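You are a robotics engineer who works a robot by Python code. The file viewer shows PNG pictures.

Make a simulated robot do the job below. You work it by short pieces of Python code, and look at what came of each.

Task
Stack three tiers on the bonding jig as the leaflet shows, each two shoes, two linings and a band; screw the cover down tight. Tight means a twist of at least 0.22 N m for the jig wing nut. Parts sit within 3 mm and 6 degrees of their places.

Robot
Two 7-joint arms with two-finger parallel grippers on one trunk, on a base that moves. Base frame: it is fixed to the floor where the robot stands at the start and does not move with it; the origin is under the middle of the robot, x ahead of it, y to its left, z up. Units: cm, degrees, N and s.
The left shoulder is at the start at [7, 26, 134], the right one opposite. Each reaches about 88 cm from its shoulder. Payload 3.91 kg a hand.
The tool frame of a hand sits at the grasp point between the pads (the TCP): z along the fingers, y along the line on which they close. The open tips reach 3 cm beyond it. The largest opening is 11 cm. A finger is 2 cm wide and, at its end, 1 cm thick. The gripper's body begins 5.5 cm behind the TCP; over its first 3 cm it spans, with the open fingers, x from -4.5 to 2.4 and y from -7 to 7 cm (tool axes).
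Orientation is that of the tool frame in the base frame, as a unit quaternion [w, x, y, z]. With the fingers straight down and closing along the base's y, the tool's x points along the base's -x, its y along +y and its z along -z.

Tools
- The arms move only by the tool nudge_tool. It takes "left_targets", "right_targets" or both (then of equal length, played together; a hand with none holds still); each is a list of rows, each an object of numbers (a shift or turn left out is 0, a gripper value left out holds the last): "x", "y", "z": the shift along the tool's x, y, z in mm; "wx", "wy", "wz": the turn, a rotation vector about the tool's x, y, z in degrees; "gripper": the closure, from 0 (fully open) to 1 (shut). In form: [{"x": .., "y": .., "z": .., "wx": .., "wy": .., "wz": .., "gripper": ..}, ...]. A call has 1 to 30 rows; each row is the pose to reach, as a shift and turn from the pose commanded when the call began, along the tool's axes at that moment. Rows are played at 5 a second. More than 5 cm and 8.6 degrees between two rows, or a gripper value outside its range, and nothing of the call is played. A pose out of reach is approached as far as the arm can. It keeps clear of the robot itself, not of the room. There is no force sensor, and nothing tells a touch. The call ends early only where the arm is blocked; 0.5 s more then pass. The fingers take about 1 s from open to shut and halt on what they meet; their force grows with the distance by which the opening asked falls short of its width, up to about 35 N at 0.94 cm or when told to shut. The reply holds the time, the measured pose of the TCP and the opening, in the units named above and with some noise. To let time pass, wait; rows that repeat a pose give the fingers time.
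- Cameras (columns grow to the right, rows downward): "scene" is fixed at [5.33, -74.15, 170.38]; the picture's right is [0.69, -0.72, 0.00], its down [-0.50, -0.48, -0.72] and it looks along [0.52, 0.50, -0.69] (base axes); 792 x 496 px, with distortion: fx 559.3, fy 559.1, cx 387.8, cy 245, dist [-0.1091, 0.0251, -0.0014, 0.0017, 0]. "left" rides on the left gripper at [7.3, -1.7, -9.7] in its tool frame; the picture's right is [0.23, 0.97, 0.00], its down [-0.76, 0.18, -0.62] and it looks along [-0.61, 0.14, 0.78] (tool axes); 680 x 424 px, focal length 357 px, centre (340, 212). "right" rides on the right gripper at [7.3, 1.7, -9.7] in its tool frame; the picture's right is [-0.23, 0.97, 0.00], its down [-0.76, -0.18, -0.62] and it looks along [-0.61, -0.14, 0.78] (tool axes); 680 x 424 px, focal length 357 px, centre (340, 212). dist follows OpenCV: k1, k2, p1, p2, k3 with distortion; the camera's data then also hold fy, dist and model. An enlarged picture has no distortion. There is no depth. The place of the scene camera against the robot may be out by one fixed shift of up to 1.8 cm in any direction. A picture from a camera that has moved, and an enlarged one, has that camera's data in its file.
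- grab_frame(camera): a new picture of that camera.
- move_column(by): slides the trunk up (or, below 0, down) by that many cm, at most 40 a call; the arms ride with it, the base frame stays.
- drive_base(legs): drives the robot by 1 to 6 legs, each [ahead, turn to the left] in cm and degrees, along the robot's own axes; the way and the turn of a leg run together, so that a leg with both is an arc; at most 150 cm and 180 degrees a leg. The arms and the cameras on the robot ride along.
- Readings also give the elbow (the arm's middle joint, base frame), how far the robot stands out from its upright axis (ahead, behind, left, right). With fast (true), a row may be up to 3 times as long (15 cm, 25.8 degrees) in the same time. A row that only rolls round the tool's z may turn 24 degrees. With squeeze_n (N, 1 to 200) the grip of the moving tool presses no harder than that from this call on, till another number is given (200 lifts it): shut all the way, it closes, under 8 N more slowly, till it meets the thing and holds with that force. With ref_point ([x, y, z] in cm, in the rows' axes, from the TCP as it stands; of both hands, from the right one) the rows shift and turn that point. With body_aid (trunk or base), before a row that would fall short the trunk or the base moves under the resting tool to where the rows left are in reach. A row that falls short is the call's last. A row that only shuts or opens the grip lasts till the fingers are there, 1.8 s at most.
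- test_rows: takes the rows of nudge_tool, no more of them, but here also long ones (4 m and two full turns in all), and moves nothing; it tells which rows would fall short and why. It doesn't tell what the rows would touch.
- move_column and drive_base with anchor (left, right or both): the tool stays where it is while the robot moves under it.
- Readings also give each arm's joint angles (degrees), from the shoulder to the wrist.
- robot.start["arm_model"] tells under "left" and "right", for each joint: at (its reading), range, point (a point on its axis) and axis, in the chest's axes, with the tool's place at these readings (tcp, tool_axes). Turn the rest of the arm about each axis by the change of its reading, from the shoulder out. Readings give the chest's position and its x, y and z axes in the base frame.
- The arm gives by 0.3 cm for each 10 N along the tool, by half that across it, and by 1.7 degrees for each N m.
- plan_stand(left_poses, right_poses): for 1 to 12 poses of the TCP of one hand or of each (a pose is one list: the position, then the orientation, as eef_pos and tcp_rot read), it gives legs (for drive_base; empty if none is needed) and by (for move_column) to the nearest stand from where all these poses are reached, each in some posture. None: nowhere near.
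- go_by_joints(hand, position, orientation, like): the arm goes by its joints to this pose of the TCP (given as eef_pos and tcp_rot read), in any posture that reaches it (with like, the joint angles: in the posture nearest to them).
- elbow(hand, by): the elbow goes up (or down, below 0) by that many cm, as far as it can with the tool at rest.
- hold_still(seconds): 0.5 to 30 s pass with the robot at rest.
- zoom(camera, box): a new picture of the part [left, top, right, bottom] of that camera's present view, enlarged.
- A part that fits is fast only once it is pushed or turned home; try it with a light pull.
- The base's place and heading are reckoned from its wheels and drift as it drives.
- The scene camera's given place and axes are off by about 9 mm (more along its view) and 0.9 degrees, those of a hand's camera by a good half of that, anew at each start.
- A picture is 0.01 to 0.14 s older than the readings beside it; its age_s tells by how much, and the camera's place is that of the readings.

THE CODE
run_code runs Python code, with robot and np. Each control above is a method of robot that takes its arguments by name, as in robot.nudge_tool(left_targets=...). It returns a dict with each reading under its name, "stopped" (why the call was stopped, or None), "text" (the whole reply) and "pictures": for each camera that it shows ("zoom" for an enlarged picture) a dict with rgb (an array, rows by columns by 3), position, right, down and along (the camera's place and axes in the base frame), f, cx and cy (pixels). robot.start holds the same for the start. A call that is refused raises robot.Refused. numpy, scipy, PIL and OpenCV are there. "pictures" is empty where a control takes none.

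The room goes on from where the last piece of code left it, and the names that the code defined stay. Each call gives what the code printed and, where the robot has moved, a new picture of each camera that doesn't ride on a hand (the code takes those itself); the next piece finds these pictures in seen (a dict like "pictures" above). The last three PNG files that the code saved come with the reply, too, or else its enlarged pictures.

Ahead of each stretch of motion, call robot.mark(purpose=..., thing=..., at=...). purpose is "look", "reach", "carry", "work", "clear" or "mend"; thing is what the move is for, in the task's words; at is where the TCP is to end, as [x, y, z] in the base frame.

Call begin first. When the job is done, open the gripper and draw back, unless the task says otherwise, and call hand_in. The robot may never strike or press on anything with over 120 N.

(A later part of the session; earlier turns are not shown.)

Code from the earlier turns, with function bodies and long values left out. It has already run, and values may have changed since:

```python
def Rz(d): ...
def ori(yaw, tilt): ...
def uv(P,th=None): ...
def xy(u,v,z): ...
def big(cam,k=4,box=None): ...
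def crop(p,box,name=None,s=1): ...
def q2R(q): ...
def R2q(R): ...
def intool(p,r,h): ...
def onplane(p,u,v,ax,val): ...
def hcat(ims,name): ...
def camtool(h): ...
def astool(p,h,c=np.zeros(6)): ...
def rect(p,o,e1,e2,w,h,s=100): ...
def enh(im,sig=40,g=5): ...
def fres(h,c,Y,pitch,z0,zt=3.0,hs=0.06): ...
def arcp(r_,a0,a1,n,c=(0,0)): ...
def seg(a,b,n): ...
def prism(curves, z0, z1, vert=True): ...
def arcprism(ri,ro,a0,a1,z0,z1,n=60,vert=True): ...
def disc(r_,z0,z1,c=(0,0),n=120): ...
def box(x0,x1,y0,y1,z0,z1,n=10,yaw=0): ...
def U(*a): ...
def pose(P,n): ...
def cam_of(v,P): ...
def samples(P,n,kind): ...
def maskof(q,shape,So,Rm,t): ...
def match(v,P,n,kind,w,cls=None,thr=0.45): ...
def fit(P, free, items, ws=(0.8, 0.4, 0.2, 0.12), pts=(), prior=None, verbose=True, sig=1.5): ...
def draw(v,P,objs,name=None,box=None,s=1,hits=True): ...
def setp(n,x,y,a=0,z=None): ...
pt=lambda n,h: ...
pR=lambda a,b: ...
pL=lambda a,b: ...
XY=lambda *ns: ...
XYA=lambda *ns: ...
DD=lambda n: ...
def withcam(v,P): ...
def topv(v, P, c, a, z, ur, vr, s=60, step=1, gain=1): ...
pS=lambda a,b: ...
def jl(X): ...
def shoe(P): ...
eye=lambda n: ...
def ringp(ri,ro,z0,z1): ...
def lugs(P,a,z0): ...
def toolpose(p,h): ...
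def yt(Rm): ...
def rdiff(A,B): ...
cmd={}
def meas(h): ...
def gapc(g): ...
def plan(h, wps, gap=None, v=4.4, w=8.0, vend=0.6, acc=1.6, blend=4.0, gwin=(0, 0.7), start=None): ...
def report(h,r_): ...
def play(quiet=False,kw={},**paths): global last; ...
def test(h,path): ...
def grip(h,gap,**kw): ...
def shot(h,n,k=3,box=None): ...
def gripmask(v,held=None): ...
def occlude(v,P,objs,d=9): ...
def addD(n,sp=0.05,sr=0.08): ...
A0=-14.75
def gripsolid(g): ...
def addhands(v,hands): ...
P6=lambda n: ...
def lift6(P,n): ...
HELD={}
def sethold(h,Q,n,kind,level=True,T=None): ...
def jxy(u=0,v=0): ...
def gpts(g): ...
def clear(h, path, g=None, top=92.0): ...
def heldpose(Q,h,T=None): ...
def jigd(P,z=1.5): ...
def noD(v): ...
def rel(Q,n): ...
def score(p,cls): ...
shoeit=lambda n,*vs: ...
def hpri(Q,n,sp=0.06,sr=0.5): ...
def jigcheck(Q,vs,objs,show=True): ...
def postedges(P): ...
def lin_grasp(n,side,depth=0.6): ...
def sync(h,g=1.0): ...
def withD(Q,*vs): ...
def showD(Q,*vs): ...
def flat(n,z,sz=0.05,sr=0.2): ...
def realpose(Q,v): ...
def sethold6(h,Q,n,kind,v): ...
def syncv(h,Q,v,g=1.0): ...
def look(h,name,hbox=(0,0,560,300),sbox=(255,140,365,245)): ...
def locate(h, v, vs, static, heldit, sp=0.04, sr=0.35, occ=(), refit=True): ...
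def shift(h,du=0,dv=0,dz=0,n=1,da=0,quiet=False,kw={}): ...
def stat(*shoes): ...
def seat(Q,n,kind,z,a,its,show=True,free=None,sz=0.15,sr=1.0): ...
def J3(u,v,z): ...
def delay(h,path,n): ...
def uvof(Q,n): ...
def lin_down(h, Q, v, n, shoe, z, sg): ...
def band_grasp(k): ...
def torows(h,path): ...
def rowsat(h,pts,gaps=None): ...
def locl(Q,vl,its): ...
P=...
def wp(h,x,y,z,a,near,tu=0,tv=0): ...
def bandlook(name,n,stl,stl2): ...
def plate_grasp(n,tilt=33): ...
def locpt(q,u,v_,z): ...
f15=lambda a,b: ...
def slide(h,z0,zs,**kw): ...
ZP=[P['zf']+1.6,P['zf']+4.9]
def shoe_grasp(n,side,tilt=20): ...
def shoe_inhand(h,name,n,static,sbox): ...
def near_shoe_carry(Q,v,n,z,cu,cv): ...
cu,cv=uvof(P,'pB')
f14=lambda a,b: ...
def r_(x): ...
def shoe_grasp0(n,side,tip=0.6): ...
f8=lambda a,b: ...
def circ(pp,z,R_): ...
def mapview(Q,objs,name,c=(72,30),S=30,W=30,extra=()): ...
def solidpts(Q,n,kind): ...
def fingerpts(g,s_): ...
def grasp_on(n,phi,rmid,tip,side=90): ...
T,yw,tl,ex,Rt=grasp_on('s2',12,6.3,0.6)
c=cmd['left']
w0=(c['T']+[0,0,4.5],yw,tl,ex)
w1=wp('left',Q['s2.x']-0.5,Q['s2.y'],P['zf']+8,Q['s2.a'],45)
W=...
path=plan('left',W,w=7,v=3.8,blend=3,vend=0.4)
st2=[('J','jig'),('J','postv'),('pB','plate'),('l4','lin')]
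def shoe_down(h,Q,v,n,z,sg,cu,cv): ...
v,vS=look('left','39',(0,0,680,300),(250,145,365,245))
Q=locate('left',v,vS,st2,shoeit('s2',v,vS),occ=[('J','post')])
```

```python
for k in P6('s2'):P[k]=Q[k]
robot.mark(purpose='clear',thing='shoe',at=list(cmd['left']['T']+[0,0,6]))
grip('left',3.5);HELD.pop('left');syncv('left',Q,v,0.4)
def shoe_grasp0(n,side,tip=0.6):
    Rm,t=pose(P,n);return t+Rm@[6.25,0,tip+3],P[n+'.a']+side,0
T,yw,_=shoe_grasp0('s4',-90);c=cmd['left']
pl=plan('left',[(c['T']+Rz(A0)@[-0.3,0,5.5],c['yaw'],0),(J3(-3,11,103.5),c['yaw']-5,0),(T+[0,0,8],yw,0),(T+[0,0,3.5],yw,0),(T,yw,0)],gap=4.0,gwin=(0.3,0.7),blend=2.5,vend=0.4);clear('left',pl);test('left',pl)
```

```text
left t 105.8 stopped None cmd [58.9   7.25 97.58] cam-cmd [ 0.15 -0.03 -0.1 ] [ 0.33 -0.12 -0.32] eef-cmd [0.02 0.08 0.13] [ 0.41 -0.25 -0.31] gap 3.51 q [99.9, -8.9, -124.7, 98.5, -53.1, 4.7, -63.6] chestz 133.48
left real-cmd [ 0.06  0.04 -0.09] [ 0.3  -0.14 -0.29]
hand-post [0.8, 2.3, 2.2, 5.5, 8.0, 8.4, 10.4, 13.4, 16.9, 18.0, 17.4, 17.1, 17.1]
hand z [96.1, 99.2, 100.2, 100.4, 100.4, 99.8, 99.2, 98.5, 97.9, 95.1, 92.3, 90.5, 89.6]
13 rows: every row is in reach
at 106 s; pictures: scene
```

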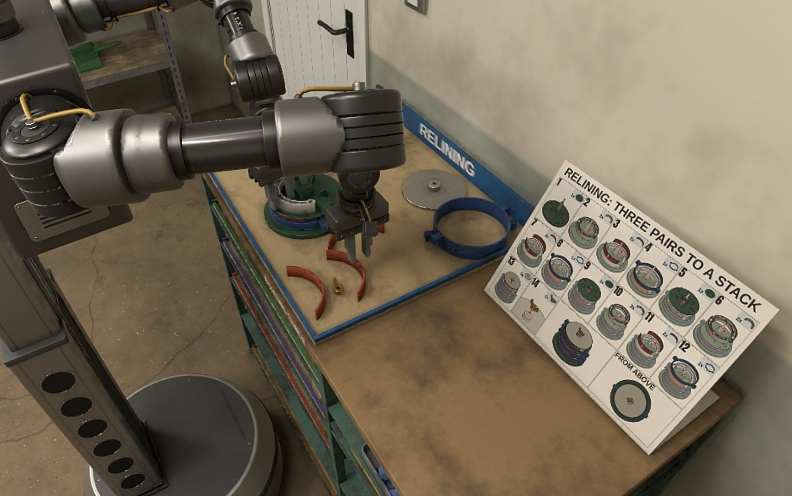

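```python
robot.mark(purpose='reach',thing='shoe',at=list(T))
play(left=pl);grip('left',0)
Q,v,vS=shoe_inhand('left','40','s4',[('s3','shoe'),('s5','shoe'),('l6','lin'),('pA','plate')],(250,115,360,245))
draw(v,Q,[('s4','shoe')],'a.png',s=0.6);crop(vS['p'],[0,0,2000,2000],'b.png',1.0);
```

```text
left t 108.9 stopped None cmd [82.26 27.27 92.65] cam-cmd [ 0.02 -0.02  0.1 ] [-0.14 -0.14  0.24] eef-cmd [-0.09 -0.05  0.07] [ 0.07 -0.09  0.15] gap 4.0 q [89.2, 17.4, -124.8, 67.4, -56.7, 11.9, -126.8] chestz 133.42
left t 109.7 stopped None cmd [82.26 27.27 92.65] cam-cmd [ 0.27 -0.04  0.  ] [-0.09 -0.14  0.24] eef-cmd [0.14 0.12 0.04] [0.   0.   0.15] gap 2.29 q [89.2, 17.4, -124.9, 67.2, -56.7, 12.1, -127.0] chestz 133.41
[('s3', 25), ('s5', 58), ('l6', 0), ('pA', 19)] sd [0.01, 0.01, 0.01, 0.12, 0.11, 0.06]
L40 offset [-0.204, 0.029, 0.089, -0.094, 0.047, 0.027]
L40:s4 n48 m0.4 | L40:s4 n0 m0.0 | S40:s4 n0 m0.0 | S40:s4 n0 m0.0
s4.x=76.337(0.015), s4.y=28.849(0.018), s4.z=89.048(0.027), s4.a=-16.514(0.262), s4.rx=0.023(0.238), s4.ry=0.008(0.238)
s4 u,v= [5.397, 24.034] z=0.00 a=-1.76 tilt about u,v= [0.02, 0.01]
s4 u,v= [5.273, 23.99] z=0.00 a=0.22 tilt about u,v= [0.0, 0.0]
at 110 s; pictures: scene, a.png, b.png
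```

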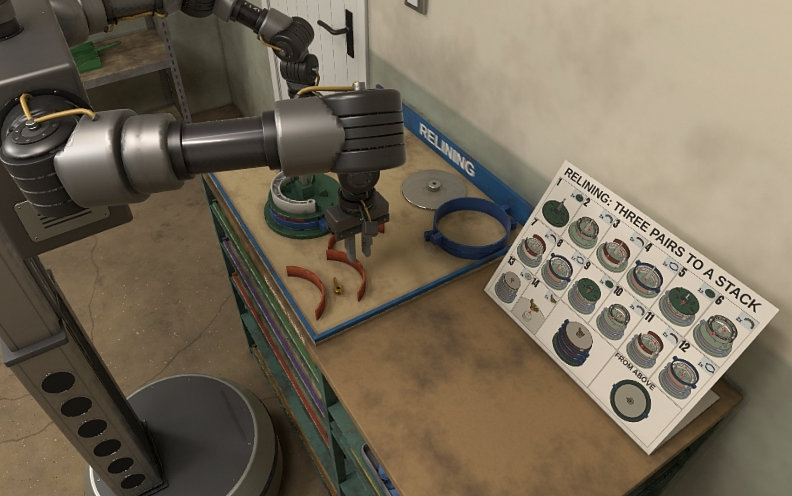

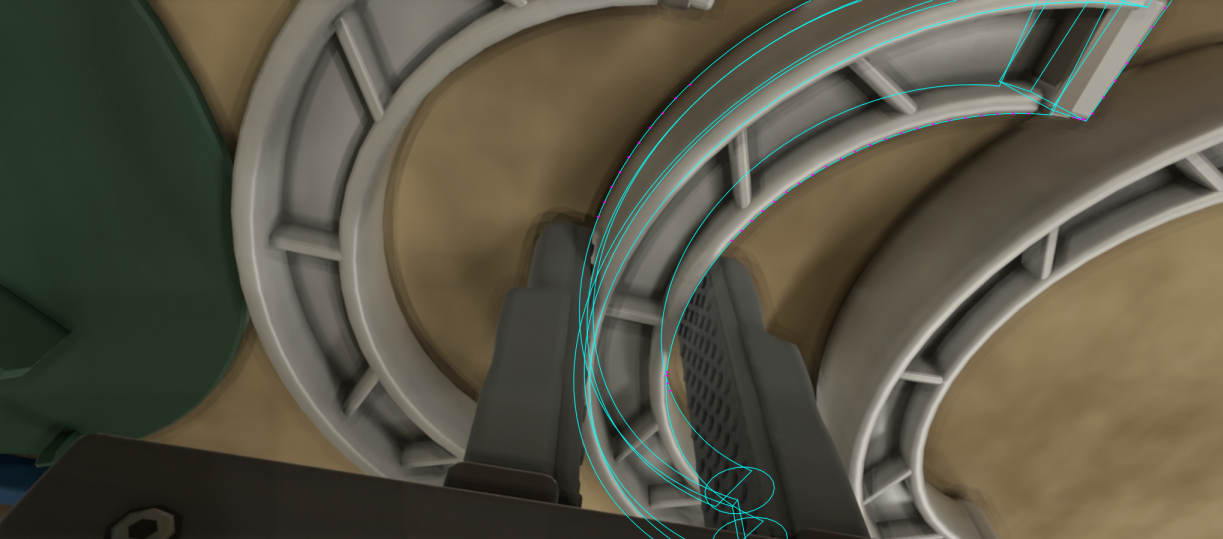

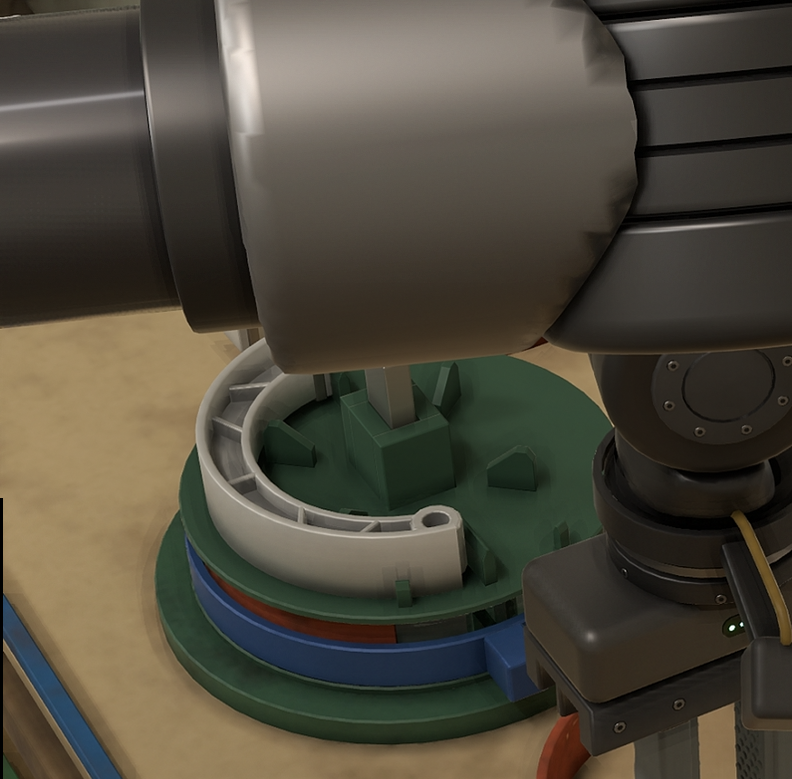

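```python
def far_shoe_carry(Q,v,n,z,cu,cv):
    sethold6('left',Q,n,'shoe',v);syncv('left',Q,v,0.3);print(HELD['left']['t'])
    W=[wp('left',Q[n+'.x'],Q[n+'.y'],z+3.6,Q[n+'.a'],-105),wp('left',*jxy(3.5,8),z+3.9,A0,-105),wp('left',*jxy(2.2,0),z+3.7,A0,-105),wp('left',*jxy(cu+0.05,cv),z+3.2,A0,-105)]
    path=plan('left',W,w=7,v=3.6,blend=2.5,vend=0.4);clear('left',path,2.3);test('left',path);return path
path=far_shoe_carry(Q,v,'s4',ZP[1],cu,cv)
robot.mark(purpose='carry',thing='shoe',at=list(wp('left',*jxy(),ZP[1],A0,-105)[0]))
play(left=path)
v,vS=look('left','41',(0,0,680,300),(250,145,365,245))
st2=[('J','jig'),('J','postv'),('pB','plate'),('l4','lin'),('s2','shoe','gray'),('s2','shoe','-green')]
Q=locate('left',v,vS,st2,shoeit('s4',v,vS),occ=[('J','post'),('s2','shoe')])
draw(v,Q,[('s4','shoe'),('pB','pd')],'a.png',s=0.6);draw(vS,Q,[('s4','shoe')],'b.png',s=1.0);
```

```text
left real-cmd [ 0.07 -0.01  0.09] [-0.18 -0.09  0.27]
[-0.08  6.2   3.68]
hand-post [17.2, 17.8, 18.2, 16.0, 13.7, 12.0, 9.0, 6.3, 4.5, 3.9, 3.0, 2.6]
part-post [16.5, 16.5, 16.1, 13.0, 9.7, 6.5, 3.8, 2.5, 2.6, 4.1, 4.4, 4.2]
part z [90.5, 93.4, 96.7, 97.6, 97.7, 97.7, 97.8, 97.8, 97.7, 97.6, 97.3, 97.1]
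12 rows: every row is in reach
left t 112.5 stopped None cmd [ 71.12   5.52 100.84] cam-cmd [-0.08  0.05 -0.05] [-0.06 -0.02  0.04] eef-cmd [ 0.08 -0.02 -0.04] [-0.07 -0.11 -0.09] gap 2.24 q [94.5, -5.6, -113.6, 70.2, -68.4, 12.0, -101.5] chestz 133.35
[('J', 20), ('J', 9), ('pB', 0), ('l4', 0), ('s2', 28), ('s2', 13)] sd [0.02, 0.03, 0.02, 0.12, 0.12, 0.15]
L41 offset [-0.03, -0.064, -0.133, 0.016, -0.1, 0.027]
s4 u,v= [0.012, -0.08] z=7.90 a=0.07 tilt about u,v= [-0.02, -0.13]
[('L41', 0), ('L41', 31), ('S41', 0), ('S41', 46)] sd [0.02, 0.02, 0.03, 0.26, 0.26, 0.26]
s4 u,v= [0.04, -0.094] z=7.95 a=0.68 tilt about u,v= [-0.4, -0.21]
at 112 s; pictures: scene, a.png, b.png
```

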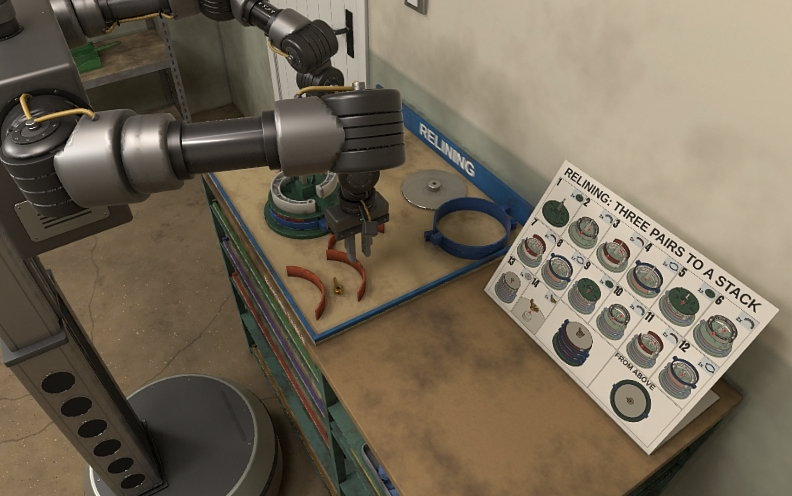

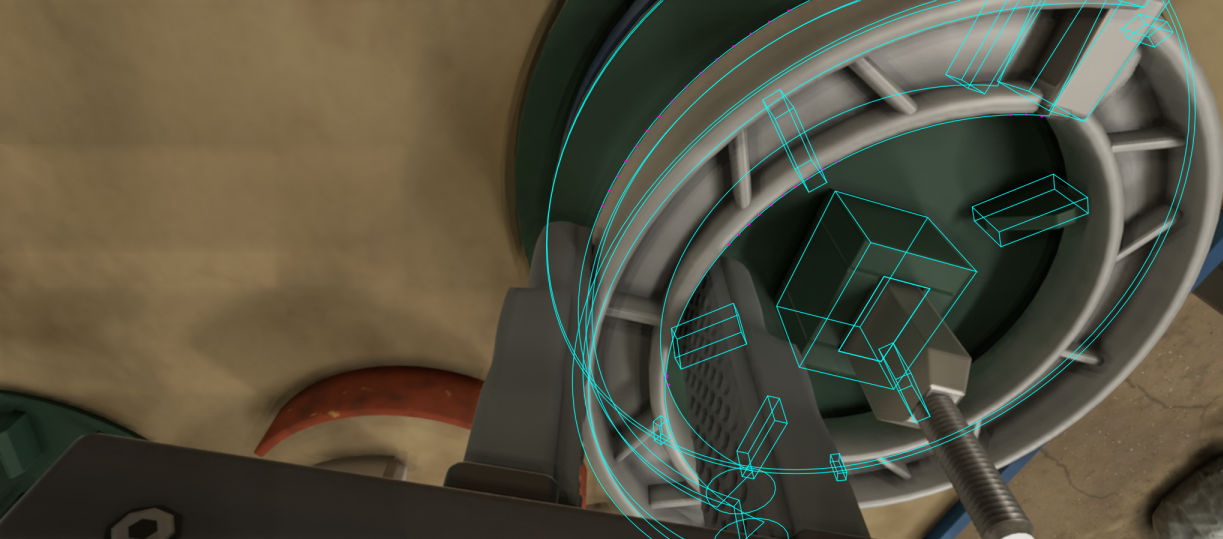

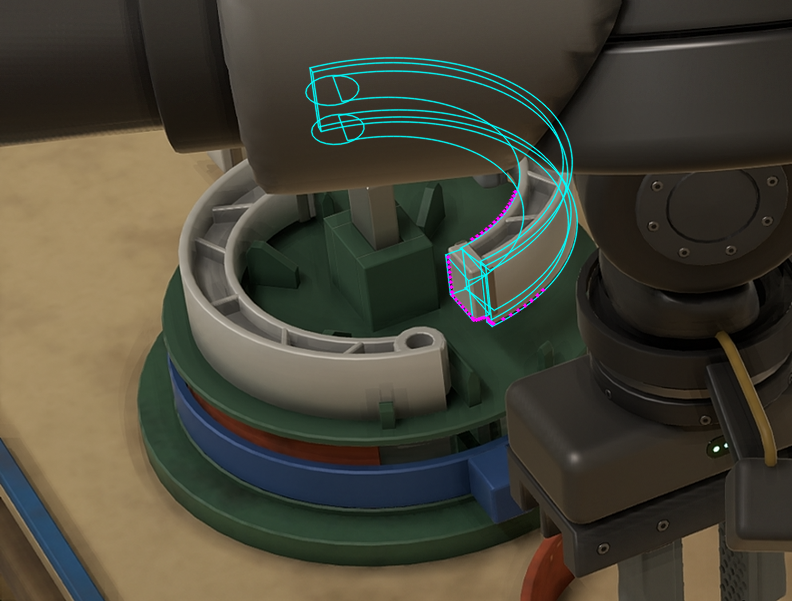

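```python
shoe_down('left',Q,v,'s4',ZP[1],1,cu,cv+0.02)
v,vS=look('left','42',(0,0,680,300),(250,145,365,245))
Q=locate('left',v,vS,st2,shoeit('s4',v,vS),occ=[('J','post'),('s2','shoe')])
crop(v['p'],[700,0,2100,900],'a.png',0.6);crop(vS['p'],[0,0,2000,2000],'b.png',1.0);
```

```text
left real-cmd [-0.11 -0.01 -0.19] [-0.05 -0.12  0.07]
left t 113.9 stopped None cmd [70.99  5.5  97.63] cam-cmd [0.06 0.   0.07] [ 0.25 -0.04  0.21] eef-cmd [ 0.15 -0.05  0.13] [ 0.27 -0.09  0.19] gap 2.24 q [91.5, -7.0, -115.9, 67.0, -66.7, 11.1, -103.3] chestz 133.26
[('J', 18), ('J', 5), ('pB', 0), ('l4', 0), ('s2', 10), ('s2', 10)] sd [0.02, 0.02, 0.02, 0.13, 0.13, 0.15]
L42 offset [-0.019, 0.001, -0.118, 0.015, -0.087, 0.002]
s4 u,v= [0.043, -0.0] z=4.89 a=0.21 tilt about u,v= [0.29, -0.05]
[('L42', 1), ('L42', 34), ('S42', 1), ('S42', 29)] sd [0.01, 0.01, 0.03, 0.23, 0.23, 0.26]
s4 u,v= [0.049, -0.003] z=4.92 a=0.35 tilt about u,v= [0.11, 0.03]
at 114 s; pictures: scene, a.png, b.png
```

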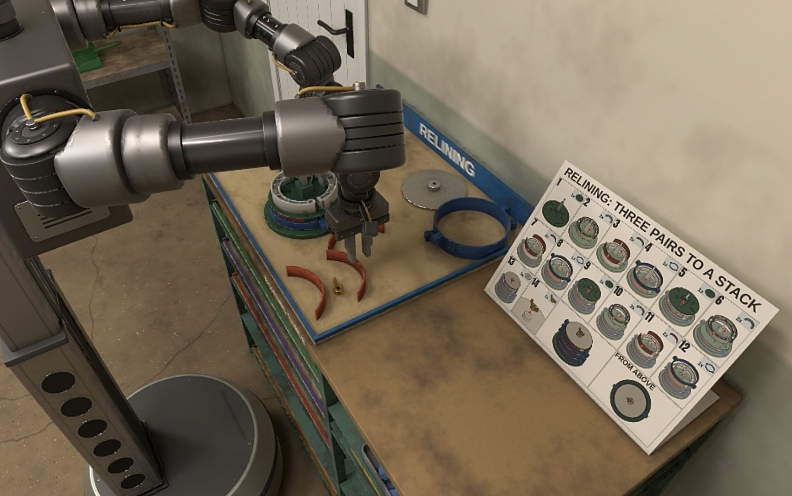

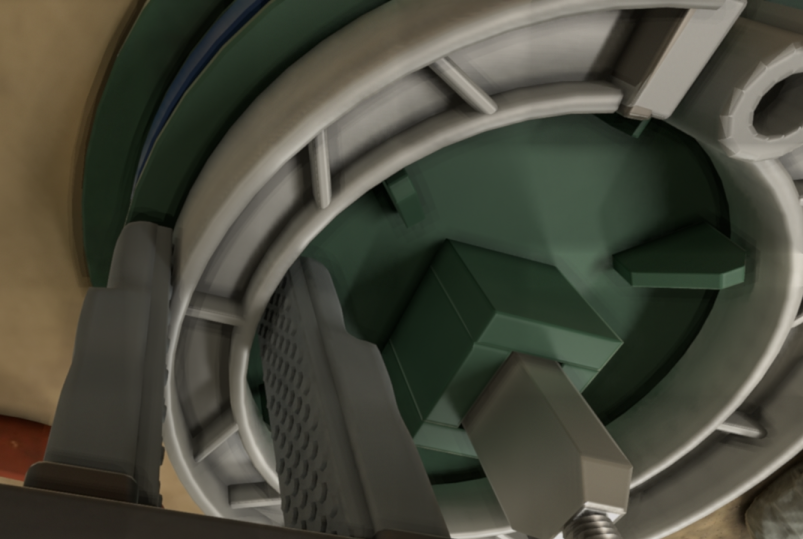

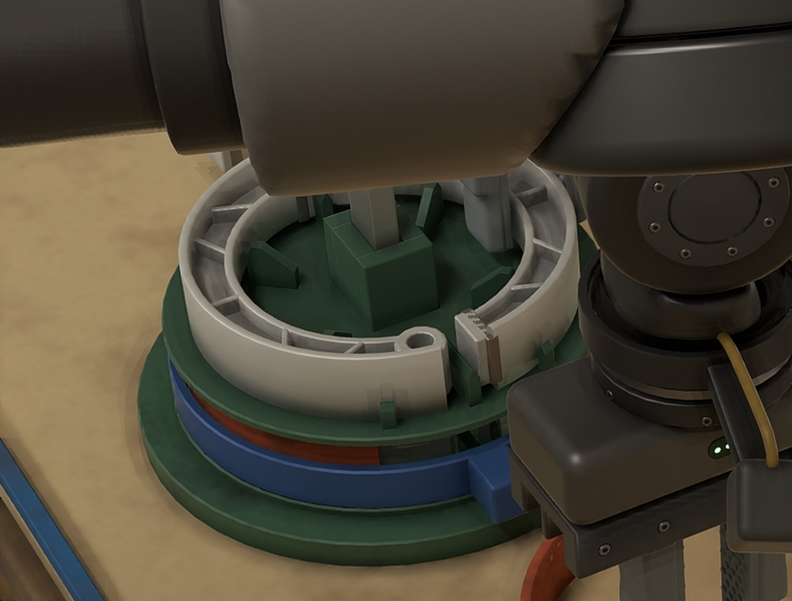

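```python
for k in P6('s4'):P[k]=Q[k]
robot.mark(purpose='clear',thing='shoe',at=list(cmd['left']['T']+[0,0,6]))
grip('left',3.5);HELD.pop('left');syncv('left',Q,v,0.5)
T,yw,_=lin_grasp('l6',90,0.55);c=cmd['left']
pl=plan('left',[(c['T']+Rz(A0)@[0.3,0,5.5],c['yaw'],0),(T+[0,0,7.5],yw-15,0),(T+[0,0,3],yw,0),(T,yw,0)],gap=2.2,gwin=(0.3,0.7),blend=2.5,vend=0.35);clear('left',pl);test('left',pl)
robot.mark(purpose='reach',thing='lining',at=list(T))
play(left=pl)
v,vS=look('left','43',(0,0,680,300),(250,145,365,245))
Q=locate('left',v,vS,[('l6','lin'),('s5','shoe'),('pA','plate'),('J','jig')],[],occ=[('pB','plate'),('s4','shoe')])
Tr,Rm=realpose(Q,v);print('real-cmd',Tr-cmd['left']['T'],rdiff(Rm,cmd['left']['R']),'tip depth',P['zf']+P['l.h']-(Tr[2]-3))
draw(v,Q,[('l6','lin')],'a.png',s=0.5);
```

```text
left t 114.7 stopped None cmd [70.99  5.5  97.63] cam-cmd [ 0.08 -0.    0.08] [ 0.22 -0.03  0.2 ] eef-cmd [ 0.17 -0.06  0.13] [ 0.18 -0.16  0.19] gap 3.46 q [91.5, -7.1, -115.9, 66.9, -66.7, 11.2, -103.4] chestz 133.27
left real-cmd [ 0.04  0.01 -0.04] [ 0.27 -0.12  0.21]
hand-post [0.9, 2.7, 3.3, 4.0, 4.9, 5.6, 6.1, 6.8, 7.5, 8.3, 9.3, 9.5, 9.4, 9.1, 9.0, 9.0]
hand z [96.1, 99.1, 99.9, 99.8, 99.6, 99.5, 99.3, 99.2, 99.0, 98.9, 98.7, 97.5, 95.6, 93.6, 91.9, 91.1]
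16 rows: every row is in reach
left t 118.4 stopped None cmd [78.28 15.08 94.15] cam-cmd [ 0.13 -0.16  0.33] [ 0.21  0.06 -0.41] eef-cmd [ 0.13 -0.04  0.13] [ 0.23 -0.03 -0.43] gap 2.21 q [86.3, 4.4, -114.6, 61.1, -66.3, 8.4, -32.6] chestz 133.67
[('l6', 60), ('s5', 17), ('pA', 0), ('J', 34)] sd [0.02, 0.01, 0.02, 0.09, 0.12, 0.05]
L43 offset [0.001, 0.042, -0.102, 0.076, -0.054, 0.018]
real-cmd [ 0.13 -0.12  0.23] [ 0.28  0.01 -0.4 ] tip depth 0.3196659580129477
at 118 s; pictures: scene, a.png
```

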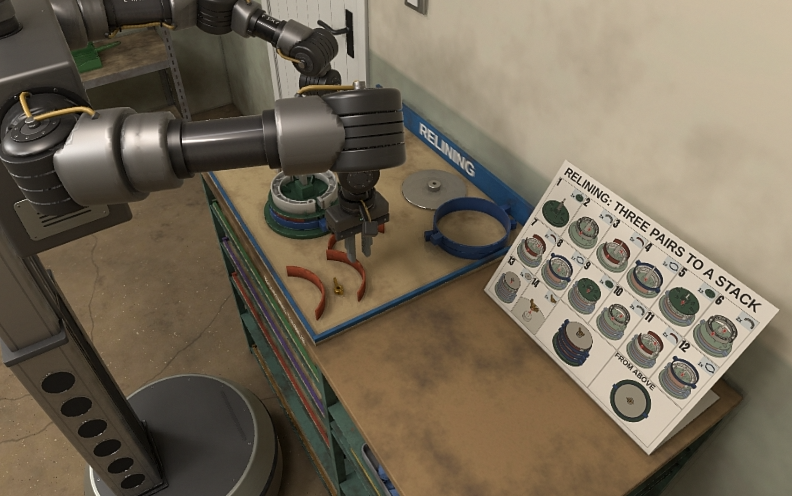

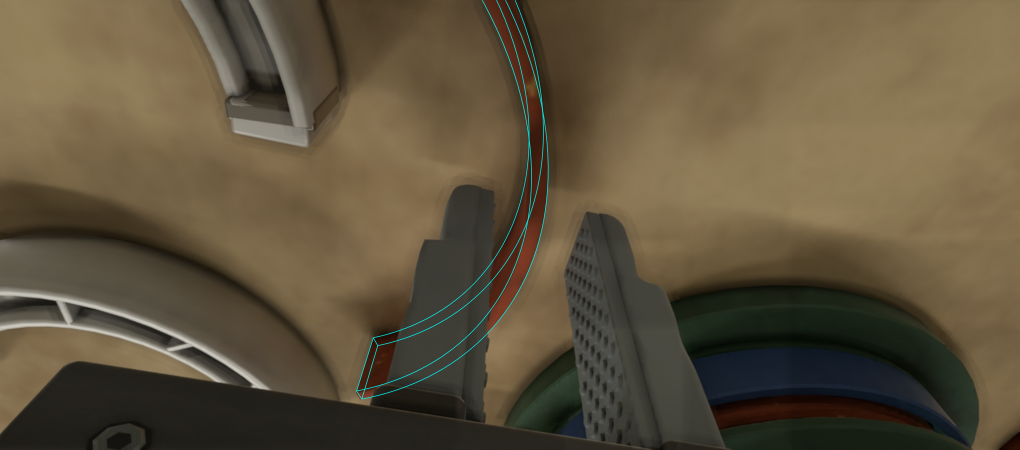

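```python
syncv('left',Q,v,0.9)
play(left=[(T,ori(yw,0),yw,None)],quiet=True);grip('left',0)
def lin_inhand(h,name,n,static,sbox,occ=()):
    v,vS=look(h,name,(0,0,680,300),sbox);Q=locate(h,v,vS,static,[],occ=occ);Q=lift6(Q,n)
    Q=fit(Q,P6(n),[(v,n,'lin'),(vS,n,'lin')],ws=(0.3,0.15,0.1),prior={**hpri(Q,n,0.3,2),**flat(n,P['zf'],0.03,0.3)},verbose=False);print([len(m[0]) for it,m in fit.M]);rel(Q,n);rel(P,n)
    sethold6(h,Q,n,'lin',v);syncv(h,Q,v,0.3);print('in hand',HELD[h]['t'],'depth %.2f'%(P['l.h']+3-HELD[h]['t'][2]));return Q,v,vS
Q,v,vS=lin_inhand('left','44','l6',[('s5','shoe'),('s3','shoe'),('J','jig')],(290,130,400,200),occ=[('pB','plate'),('s4','shoe')])
z=ZP[1];su,sv=uvof(P,'s2')
W=[wp('left',Q['l6.x'],Q['l6.y'],z+3.7,Q['l6.a'],-15),wp('left',*jxy(-1,17),z+4.2,A0-112,-35),wp('left',*jxy(-6,7),z+4.2,A0-152,-75),wp('left',*jxy(-1.5,0),z+4.0,A0-180,-105),wp('left',*jxy(su-0.3,sv),z+3.2,A0-180,-105)]
path=plan('left',W,blend=2.5,v=3.6,w=7,vend=0.4);clear('left',path,0.4);test('left',path)
draw(v,Q,[('l6','lin')],'a.png',s=0.5);
```

```text
left real-cmd [ 0.13 -0.12  0.23] [ 0.28  0.01 -0.4 ]
left t 119.9 stopped None cmd [78.28 15.08 94.15] cam-cmd [ 0.14  0.2  -0.08] [-0.56 -0.01  0.23] eef-cmd [-0.05  0.18  0.14] [-0.58 -0.04  0.03] gap 0.41 q [86.0, 5.3, -114.1, 62.2, -65.8, 7.6, -31.9] chestz 133.67
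[('s5', 16), ('s3', 21), ('J', 31)] sd [0.02, 0.02, 0.03, 0.09, 0.14, 0.07]
L44 offset [-0.14, -0.099, 0.033, 0.086, 0.068, 0.07]
[45, 1]
l6 u,v= [10.811, 18.961] z=-0.00 a=-89.94 tilt about u,v= [-0.01, -0.06]
l6 u,v= [10.843, 18.841] z=0.00 a=89.55 tilt about u,v= [0.0, 0.0]
left real-cmd [-0.    0.1  -0.05] [-0.47  0.06  0.3 ]
in hand [ 0.03 -7.69  4.99] depth 0.66
hand-post [9.0, 9.7, 10.1, 8.1, 7.0, 6.3, 6.7, 7.8, 7.8, 7.7, 7.6, 7.9, 8.6, 7.7, 6.7, 6.2, 5.8, 5.0, 4.3]
part-post [12.8, 12.8, 12.6, 11.2, 9.8, 8.8, 8.0, 6.7, 5.3, 3.8, 2.6, 3.0, 4.4, 4.8, 5.3, 6.0, 6.7, 6.8, 6.4]
part z [90.6, 93.6, 97.0, 97.8, 97.9, 98.0, 98.1, 98.1, 98.1, 98.1, 98.1, 98.1, 98.1, 98.1, 98.1, 98.0, 98.0, 97.6, 97.1]
19 rows: every row is in reach
at 120 s; pictures: scene, a.png
```

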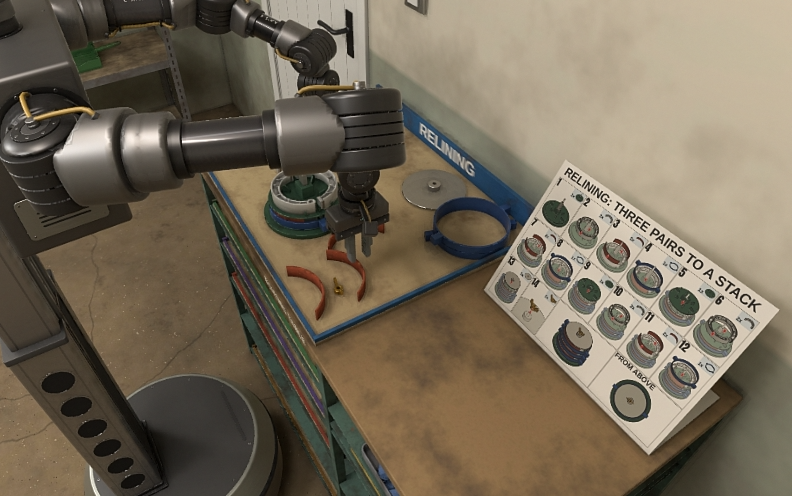

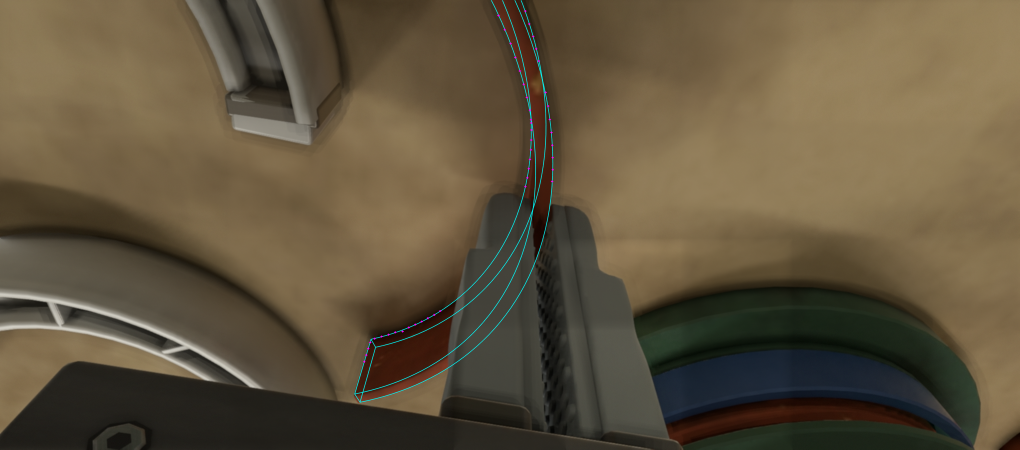

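```python
robot.mark(purpose='carry',thing='lining',at=list(wp('left',*jxy(),z+0.8,A0-180,-105)[0]))
play(left=path)
v,vS=look('left','45',(0,0,560,300),(250,145,365,245))
st2=stat('s2','s4')+[('pB','plate')];oc=[('s2','shoe'),('s4','shoe'),('J','post'),('pB','plate')]
Q=locate('left',v,vS,st2,[(v,'l6','lin'),(vS,'l6','lin')],sp=0.1,sr=1.0,occ=oc)
Q2=fit(Q,XYA('s2','s4'),shoeit('s2',occlude(vS,Q,[('l6','lin')]))+shoeit('s4',vS),ws=(0.2,0.1),verbose=False);rel(Q2,'s2');rel(Q2,'s4')
draw(v,Q,[('l6','lin'),('J','jig')],'a.png',s=0.6);
```

```text
left t 124.2 stopped None cmd [ 57.48   9.01 102.2 ] cam-cmd [-0.03  0.07 -0.16] [-0.36  0.03  0.02] eef-cmd [-0.08  0.08  0.  ] [-0.3  -0.01 -0.16] gap 0.41 q [98.8, -2.4, -111.7, 106.4, -66.1, 2.7, -73.7] chestz 133.34
[('J', 11), ('J', 0), ('s2', 22), ('s2', 0), ('s4', 23), ('s4', 0), ('pB', 0)] sd [0.03, 0.04, 0.03, 0.14, 0.13, 0.13]
L45 offset [-0.064, -0.028, 0.028, 0.023, 0.101, -0.083]
l6 u,v= [-0.242, -0.034] z=7.96 a=-0.06 tilt about u,v= [-0.36, 0.04]
[('L45', 47), ('S45', 78)] sd [0.01, 0.02, 0.03, 0.15, 0.23, 0.29]
l6 u,v= [-0.258, -0.027] z=7.99 a=-0.14 tilt about u,v= [-0.45, 0.17]
s2 u,v= [0.111, 0.092] z=4.89 a=0.67 tilt about u,v= [-0.03, -0.08]
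s4 u,v= [0.105, 0.099] z=4.92 a=1.73 tilt about u,v= [0.11, 0.03]
at 124 s; pictures: scene, a.png
```

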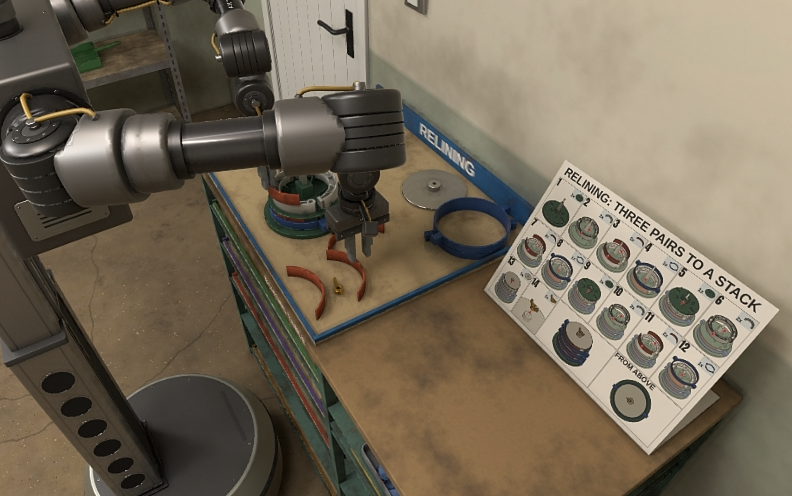

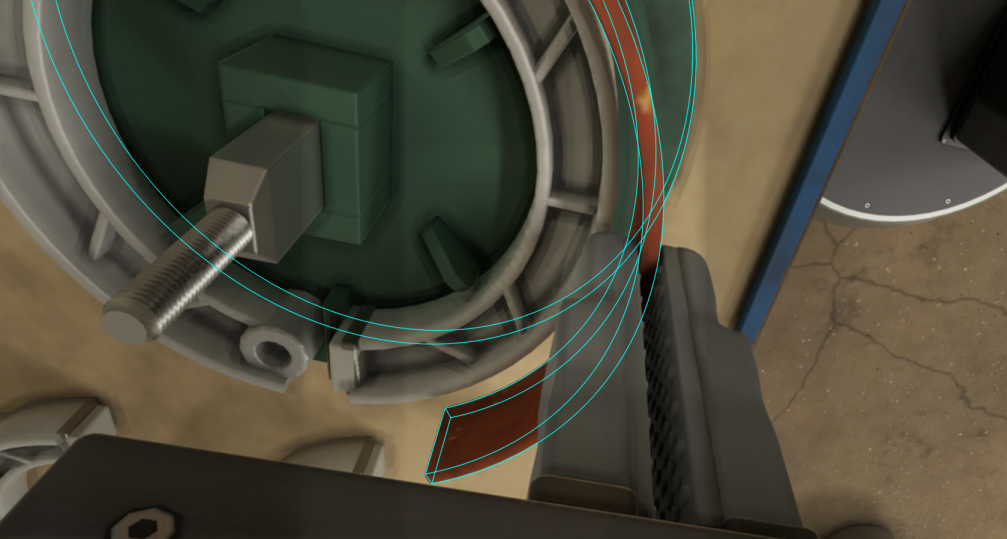

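```python
def lin_down(h,Q,v,n,shoe,z,sg,over=0.07):
    sethold6(h,Q,n,'lin',v);syncv(h,Q,v,0.6);hb=2.87-(HELD[h]['t'][2]-3);su,sv=uvof(P,shoe);a=A0 if sg>0 else A0+180;yw=cmd[h]['yaw'];print('bottom above plate %.2f'%hb)
    W=[wp(h,*jxy(su+0.3*sg,sv),z+2.3,a,yw),wp(h,*jxy(su+0.2*sg,sv),z+hb+0.2,a,yw),wp(h,*jxy(su-over*sg,sv),z+hb,a,yw)]
    play(**{h:plan(h,W,v=0.8,w=2,vend=0.2,blend=0.3)})
lin_down('left',Q,v,'l6','s2',ZP[1],-1,0.03)
v,vS=look('left','46',(0,0,560,300),(250,145,365,245))
Q=locate('left',v,vS,st2,[(v,'l6','lin'),(vS,'l6','lin')],sp=0.1,sr=1.0,occ=oc)
crop(v['p'],[400,0,1500,900],'a.png',0.6);crop(vS['p'],[0,0,2000,2000],'b.png',1.0);
```

```text
left real-cmd [-0.1   0.04 -0.14] [-0.34  0.13 -0.06]
bottom above plate 0.91
left t 125.4 stopped None cmd [57.8   8.9  99.86] cam-cmd [-0.09 -0.07  0.04] [ 0.01 -0.1   0.45] eef-cmd [-0.06  0.    0.07] [-0.15 -0.13  0.33] gap 0.41 q [96.4, -3.2, -113.5, 103.8, -65.4, 0.9, -74.9] chestz 133.34
[('J', 13), ('J', 0), ('s2', 1), ('s2', 0), ('s4', 5), ('s4', 0), ('pB', 0)] sd [0.03, 0.06, 0.03, 0.15, 0.14, 0.15]
L46 offset [0.01, 0.027, -0.01, 0.027, 0.015, 0.005]
l6 u,v= [0.138, -0.012] z=5.85 a=0.45 tilt about u,v= [0.06, -0.07]
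[('L46', 31), ('S46', 77)] sd [0.01, 0.04, 0.04, 0.28, 0.53, 0.31]
l6 u,v= [0.114, 0.021] z=5.82 a=0.47 tilt about u,v= [-0.05, 0.23]
at 125 s; pictures: scene, a.png, b.png
```

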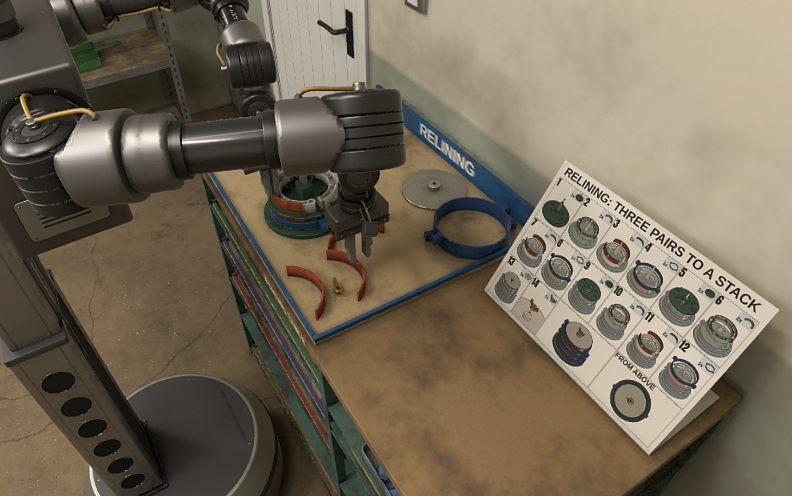

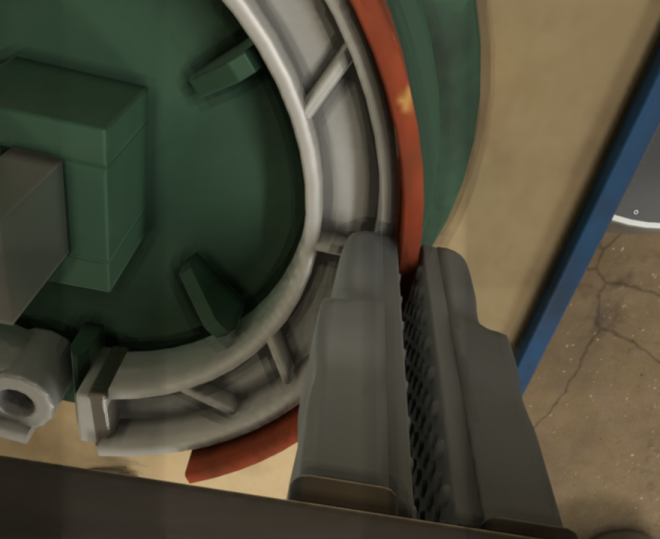

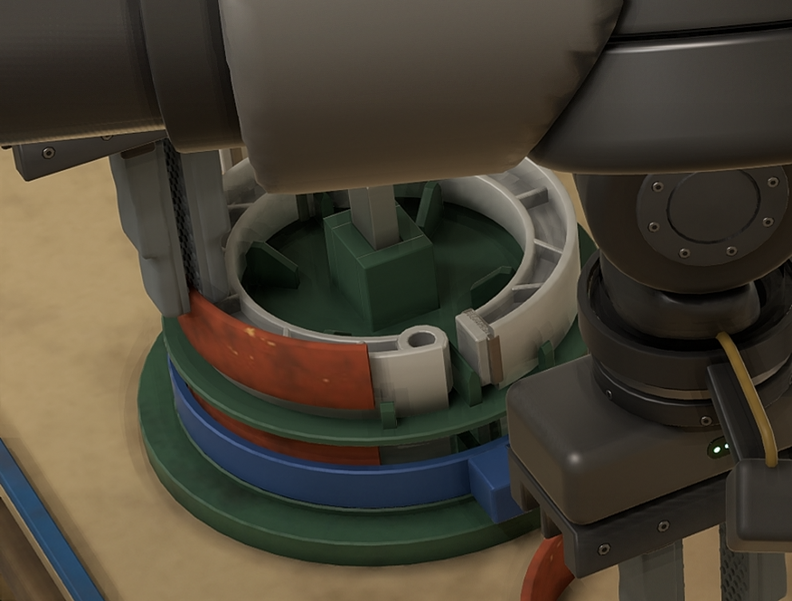

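```python
robot.mark(purpose='clear',thing='lining',at=list(cmd['left']['T']))
grip('left',1.3);HELD.pop('left')
v,vS=look('left','47',(0,0,560,300),(250,145,365,245))
Q=locate('left',v,vS,st2,[],occ=oc)
Q=seat(Q,'l6','lin',ZP[1],A0+180,[(v,'l6','lin'),(vS,'l6','lin')],sz=0.05,sr=0.3)
crop(v['p'],[400,0,1500,900],'a.png',0.6);crop(vS['p'],[0,0,2000,2000],'b.png',1.0);
```

```text
left t 125.9 stopped None cmd [57.8   8.9  99.86] cam-cmd [-0.07 -0.09  0.02] [ 0.03 -0.13  0.48] eef-cmd [-0.04 -0.01  0.06] [-0.15 -0.13  0.33] gap 1.28 q [96.4, -3.3, -113.5, 103.7, -65.4, 0.9, -74.9] chestz 133.34
[('J', 14), ('J', 0), ('s2', 3), ('s2', 0), ('s4', 5), ('s4', 0), ('pB', 0)] sd [0.03, 0.06, 0.03, 0.14, 0.14, 0.15]
L47 offset [0.016, 0.019, -0.008, 0.028, 0.015, 0.001]
[('L47', 41), ('S47', 94)] sd [0.01, 0.03, 0.03, 0.24, 0.25, 0.21]
l6 u,v= [0.108, -0.031] z=4.95 a=0.33 tilt about u,v= [-0.26, 0.29]
at 126 s; pictures: scene, a.png, b.png
```

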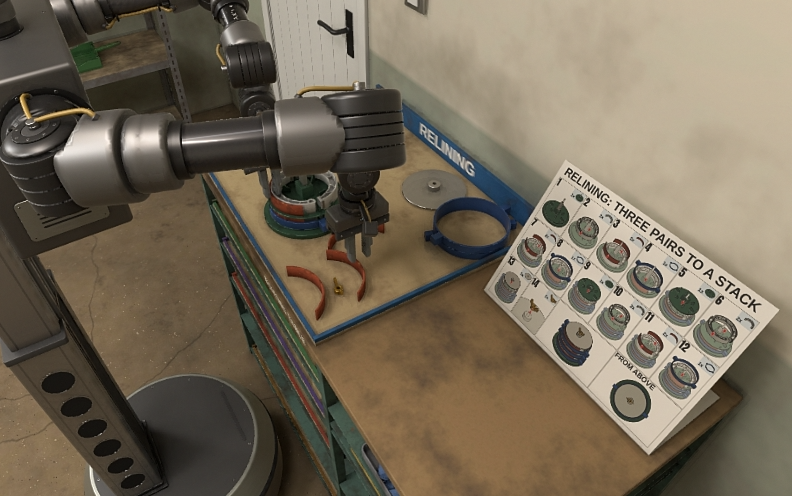

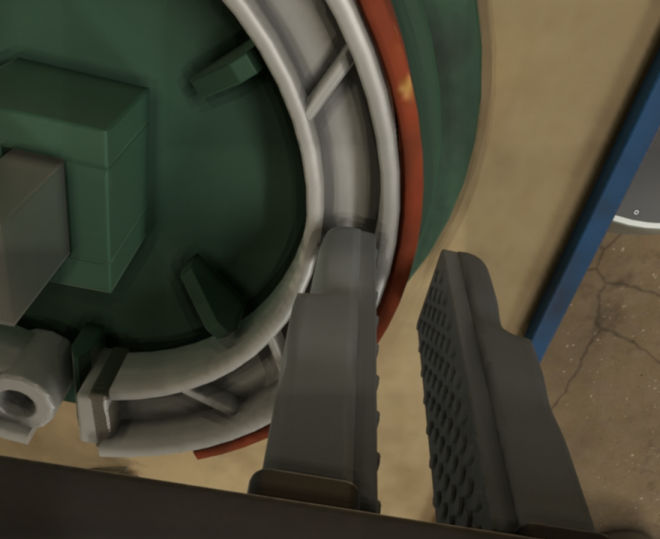

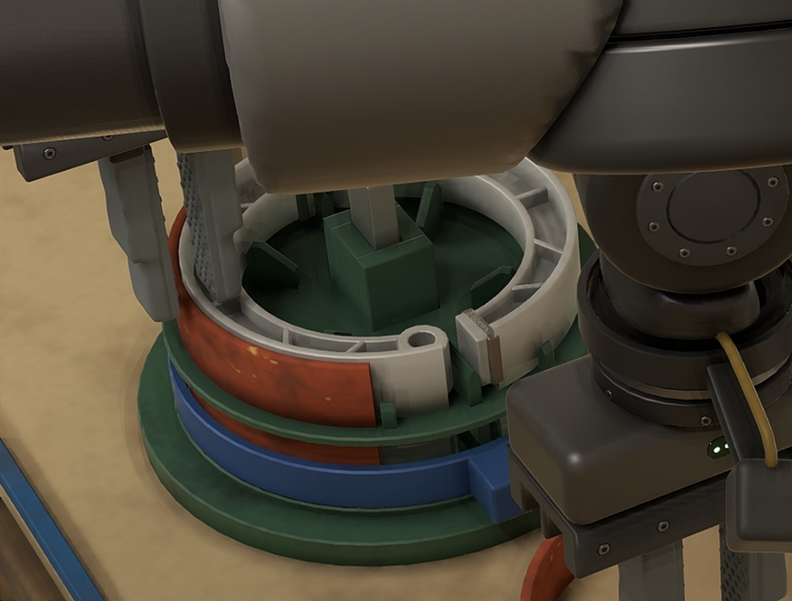

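```python
for k in P6('l6'):P[k]=Q[k]
c=cmd['left']
pl=plan('left',[(c['T']+[0,0,4.5],c['yaw'],0),(J3(-6,10,106),-60,15),(J3(-2,18,106),A0,33)],blend=3);clear('left',pl);test('left',pl)
vr=gripmask(shot('right','R48',3,[0,0,680,300]));Q=locate('right',vr,None,[('l2','lin'),('l1','lin'),('B','bands2')],[]);syncv('right',Q,vr,0.7)
T2,y2,_=lin_grasp('l2',-90,0.55)
pr=plan('right',[(T2,y2,0)],v=1.5,vend=0.4)
robot.mark(purpose='reach',thing='lining',at=list(T2))
play(left=pl,right=delay('right',pr,len(pl)))
vr=gripmask(shot('right','R49',3,[0,0,680,300]));Q=locate('right',vr,None,[('l2','lin'),('l1','lin'),('B','bands2')],[])
Tr,Rm=realpose(Q,vr);dep=P['zf']+P['l.h']-(Tr[2]-3);print('real-cmd',Tr-cmd['right']['T'],'tip depth',dep)
if 0.43<dep<0.8:
    grip('right',0)
    Q,v,vS=lin_inhand('right','50','l2',[('l1','lin'),('B','bands2')],(290,225,400,310))
    draw(v,Q,[('l2','lin')],'a.png',s=0.5)
```

```text
hand-post [3.4, 4.7, 4.6, 4.9, 5.8, 7.0, 8.2, 9.0, 9.5, 10.3, 11.3, 12.4, 13.6, 14.4, 14.6, 14.7]
hand z [98.4, 101.1, 101.6, 101.9, 102.1, 102.4, 102.6, 102.8, 102.8, 102.8, 102.9, 102.9, 102.9, 102.9, 102.9, 102.9]
16 rows: every row is in reach
[('l2', 58), ('l1', 82), ('B', 35)] sd [0.01, 0.02, 0.01, 0.12, 0.06, 0.03]
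R48 offset [-0.092, 0.09, 0.024, 0.043, 0.004, -0.028]
right real-cmd [ 0.02 -0.09  0.01] [ 0.44  0.26 -0.02]
left t 129.6 stopped None cmd [ 67.65  24.9  106.  ] cam-cmd [-0.06  0.1   0.18] [-0.13 -0.22  0.27] eef-cmd [-0.21  0.03  0.22] [-0.16 -0.27  0.21] gap 1.28 q [105.6, 17.8, -123.8, 134.1, -71.7, -39.3, 24.2] chestz 133.66
right t 129.6 stopped None cmd [ 59.72 -15.97  94.15] cam-cmd [-0.   -0.05  0.08] [-0.37  0.3  -0.02] eef-cmd [ 0.12  0.04 -0.16] [-0.44  0.38  0.03] gap 2.2 q [92.0, 28.1, -123.1, 100.5, -58.5, -3.8, 71.7] chestz 133.66
[('l2', 61), ('l1', 66), ('B', 29)] sd [0.01, 0.01, 0.01, 0.12, 0.05, 0.03]
R49 offset [-0.024, 0.042, -0.043, 0.062, -0.047, 0.025]
real-cmd [-0.03 -0.01  0.04] tip depth 0.5114195688085772
right t 130.3 stopped None cmd [ 59.72 -15.97  94.15] cam-cmd [ 0.03 -0.04  0.06] [-0.38  0.31 -0.04] eef-cmd [ 0.16  0.04 -0.19] [-0.44  0.38  0.03] gap 0.4 q [92.0, 28.1, -123.1, 100.4, -58.5, -3.8, 71.7] chestz 133.75
[('l1', 64), ('B', 29)] sd [0.02, 0.02, 0.02, 0.13, 0.11, 0.06]
R50 offset [-0.005, 0.026, -0.034, 0.038, 0.008, 0.048]
[46, 117]
l2 u,v= [-6.87, -23.524] z=0.00 a=0.07 tilt about u,v= [0.03, 0.24]
l2 u,v= [-6.896, -23.542] z=0.00 a=0.02 tilt about u,v= [0.0, 0.0]
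right real-cmd [ 0.02 -0.01  0.03] [-0.35  0.31  0.01]
in hand [-0.07  7.61  5.15] depth 0.50
at 130 s; pictures: scene, a.png
```

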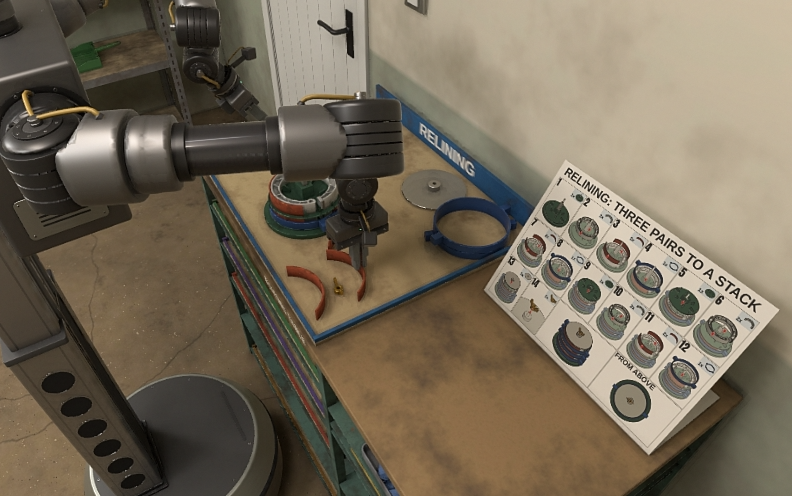

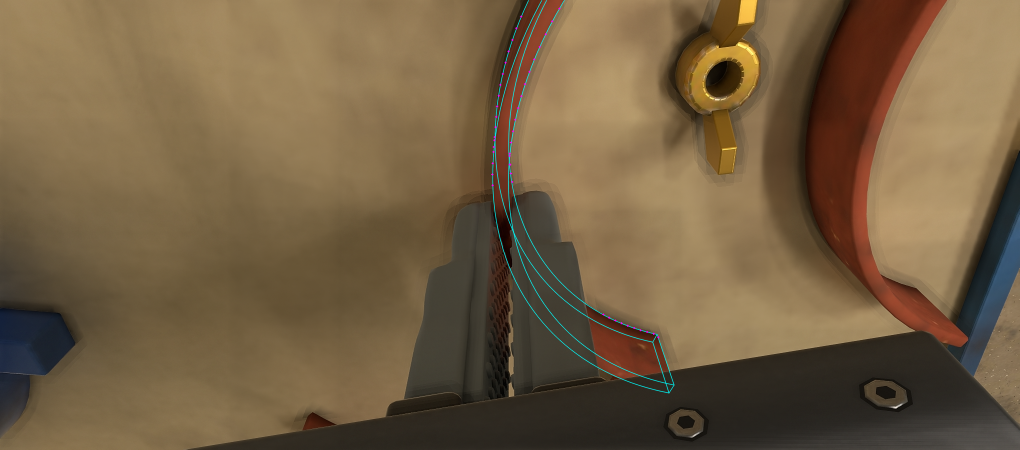

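```python
def far_lin_carry(Q,n,shoe,z):
    su,sv=uvof(P,shoe)
    W=[wp('right',Q[n+'.x'],Q[n+'.y'],z+3.7,Q[n+'.a'],-105),wp('right',*jxy(2.2,-10),z+4.2,A0,-105),wp('right',*jxy(1.5,0),z+4.0,A0,-105),wp('right',*jxy(su+0.3,sv),z+3.2,A0,-105)]
    path=plan('right',W,blend=2.5,v=3.8,w=7,vend=0.4);clear('right',path,0.4);test('right',path);return path
path=far_lin_carry(Q,'l2','s4',ZP[1])
robot.mark(purpose='carry',thing='lining',at=list(wp('right',*jxy(),ZP[1]+0.8,A0,-105)[0]))
play(right=path)
v,vS=look('right','51',(100,0,680,300),(250,145,365,245));vl=addhands(gripmask(shot('left','L51',3,[200,0,680,320])),['right'])
oc=[('s2','shoe'),('s4','shoe'),('J','post'),('pB','plate'),('l6','lin')]
Q=locate('right',v,vS,st2+[('l6','lin')],[(v,'l2','lin'),(vS,'l2','lin')],sp=0.1,sr=1.0,occ=oc)
draw(v,Q,[('l2','lin'),('J','jig')],'a.png',s=0.6);draw(vl,Q,[('l2','lin'),('s4','shoe')],'b.png',s=0.6);crop(vS['p'],[0,0,2000,2000],'c.png',1.0);
```

```text
hand-post [17.8, 18.2, 18.5, 15.9, 13.5, 11.6, 10.2, 7.9, 6.2, 5.8, 5.2, 4.5]
part-post [15.7, 15.7, 15.2, 12.1, 9.1, 6.7, 5.4, 4.5, 4.7, 6.0, 6.8, 6.5]
part z [90.5, 93.5, 97.0, 97.8, 97.9, 98.0, 98.1, 98.1, 98.0, 98.0, 97.6, 97.1]
12 rows: every row is in reach
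right t 133.2 stopped None cmd [ 72.68   4.92 102.3 ] cam-cmd [-0.    0.23  0.14] [-0.23 -0.04 -0.03] eef-cmd [ 0.05  0.15 -0.2 ] [-0.2  -0.    0.09] gap 0.4 q [96.9, -7.2, -117.0, 66.1, -67.5, 17.0, 76.0] chestz 133.22
[('J', 14), ('J', 0), ('s2', 2), ('s2', 1), ('s4', 17), ('s4', 0), ('pB', 0), ('l6', 21)] sd [0.03, 0.04, 0.03, 0.14, 0.13, 0.13]
R51 offset [-0.024, -0.053, -0.125, -0.063, -0.052, 0.075]
l2 u,v= [0.297, 0.129] z=8.09 a=0.04 tilt about u,v= [-0.26, -0.16]
[('R51', 44), ('S51', 128)] sd [0.02, 0.03, 0.05, 0.18, 0.2, 0.3]
l2 u,v= [0.3, 0.074] z=8.14 a=-0.30 tilt about u,v= [-0.23, -0.5]
at 133 s; pictures: scene, a.png, b.png, c.png
```

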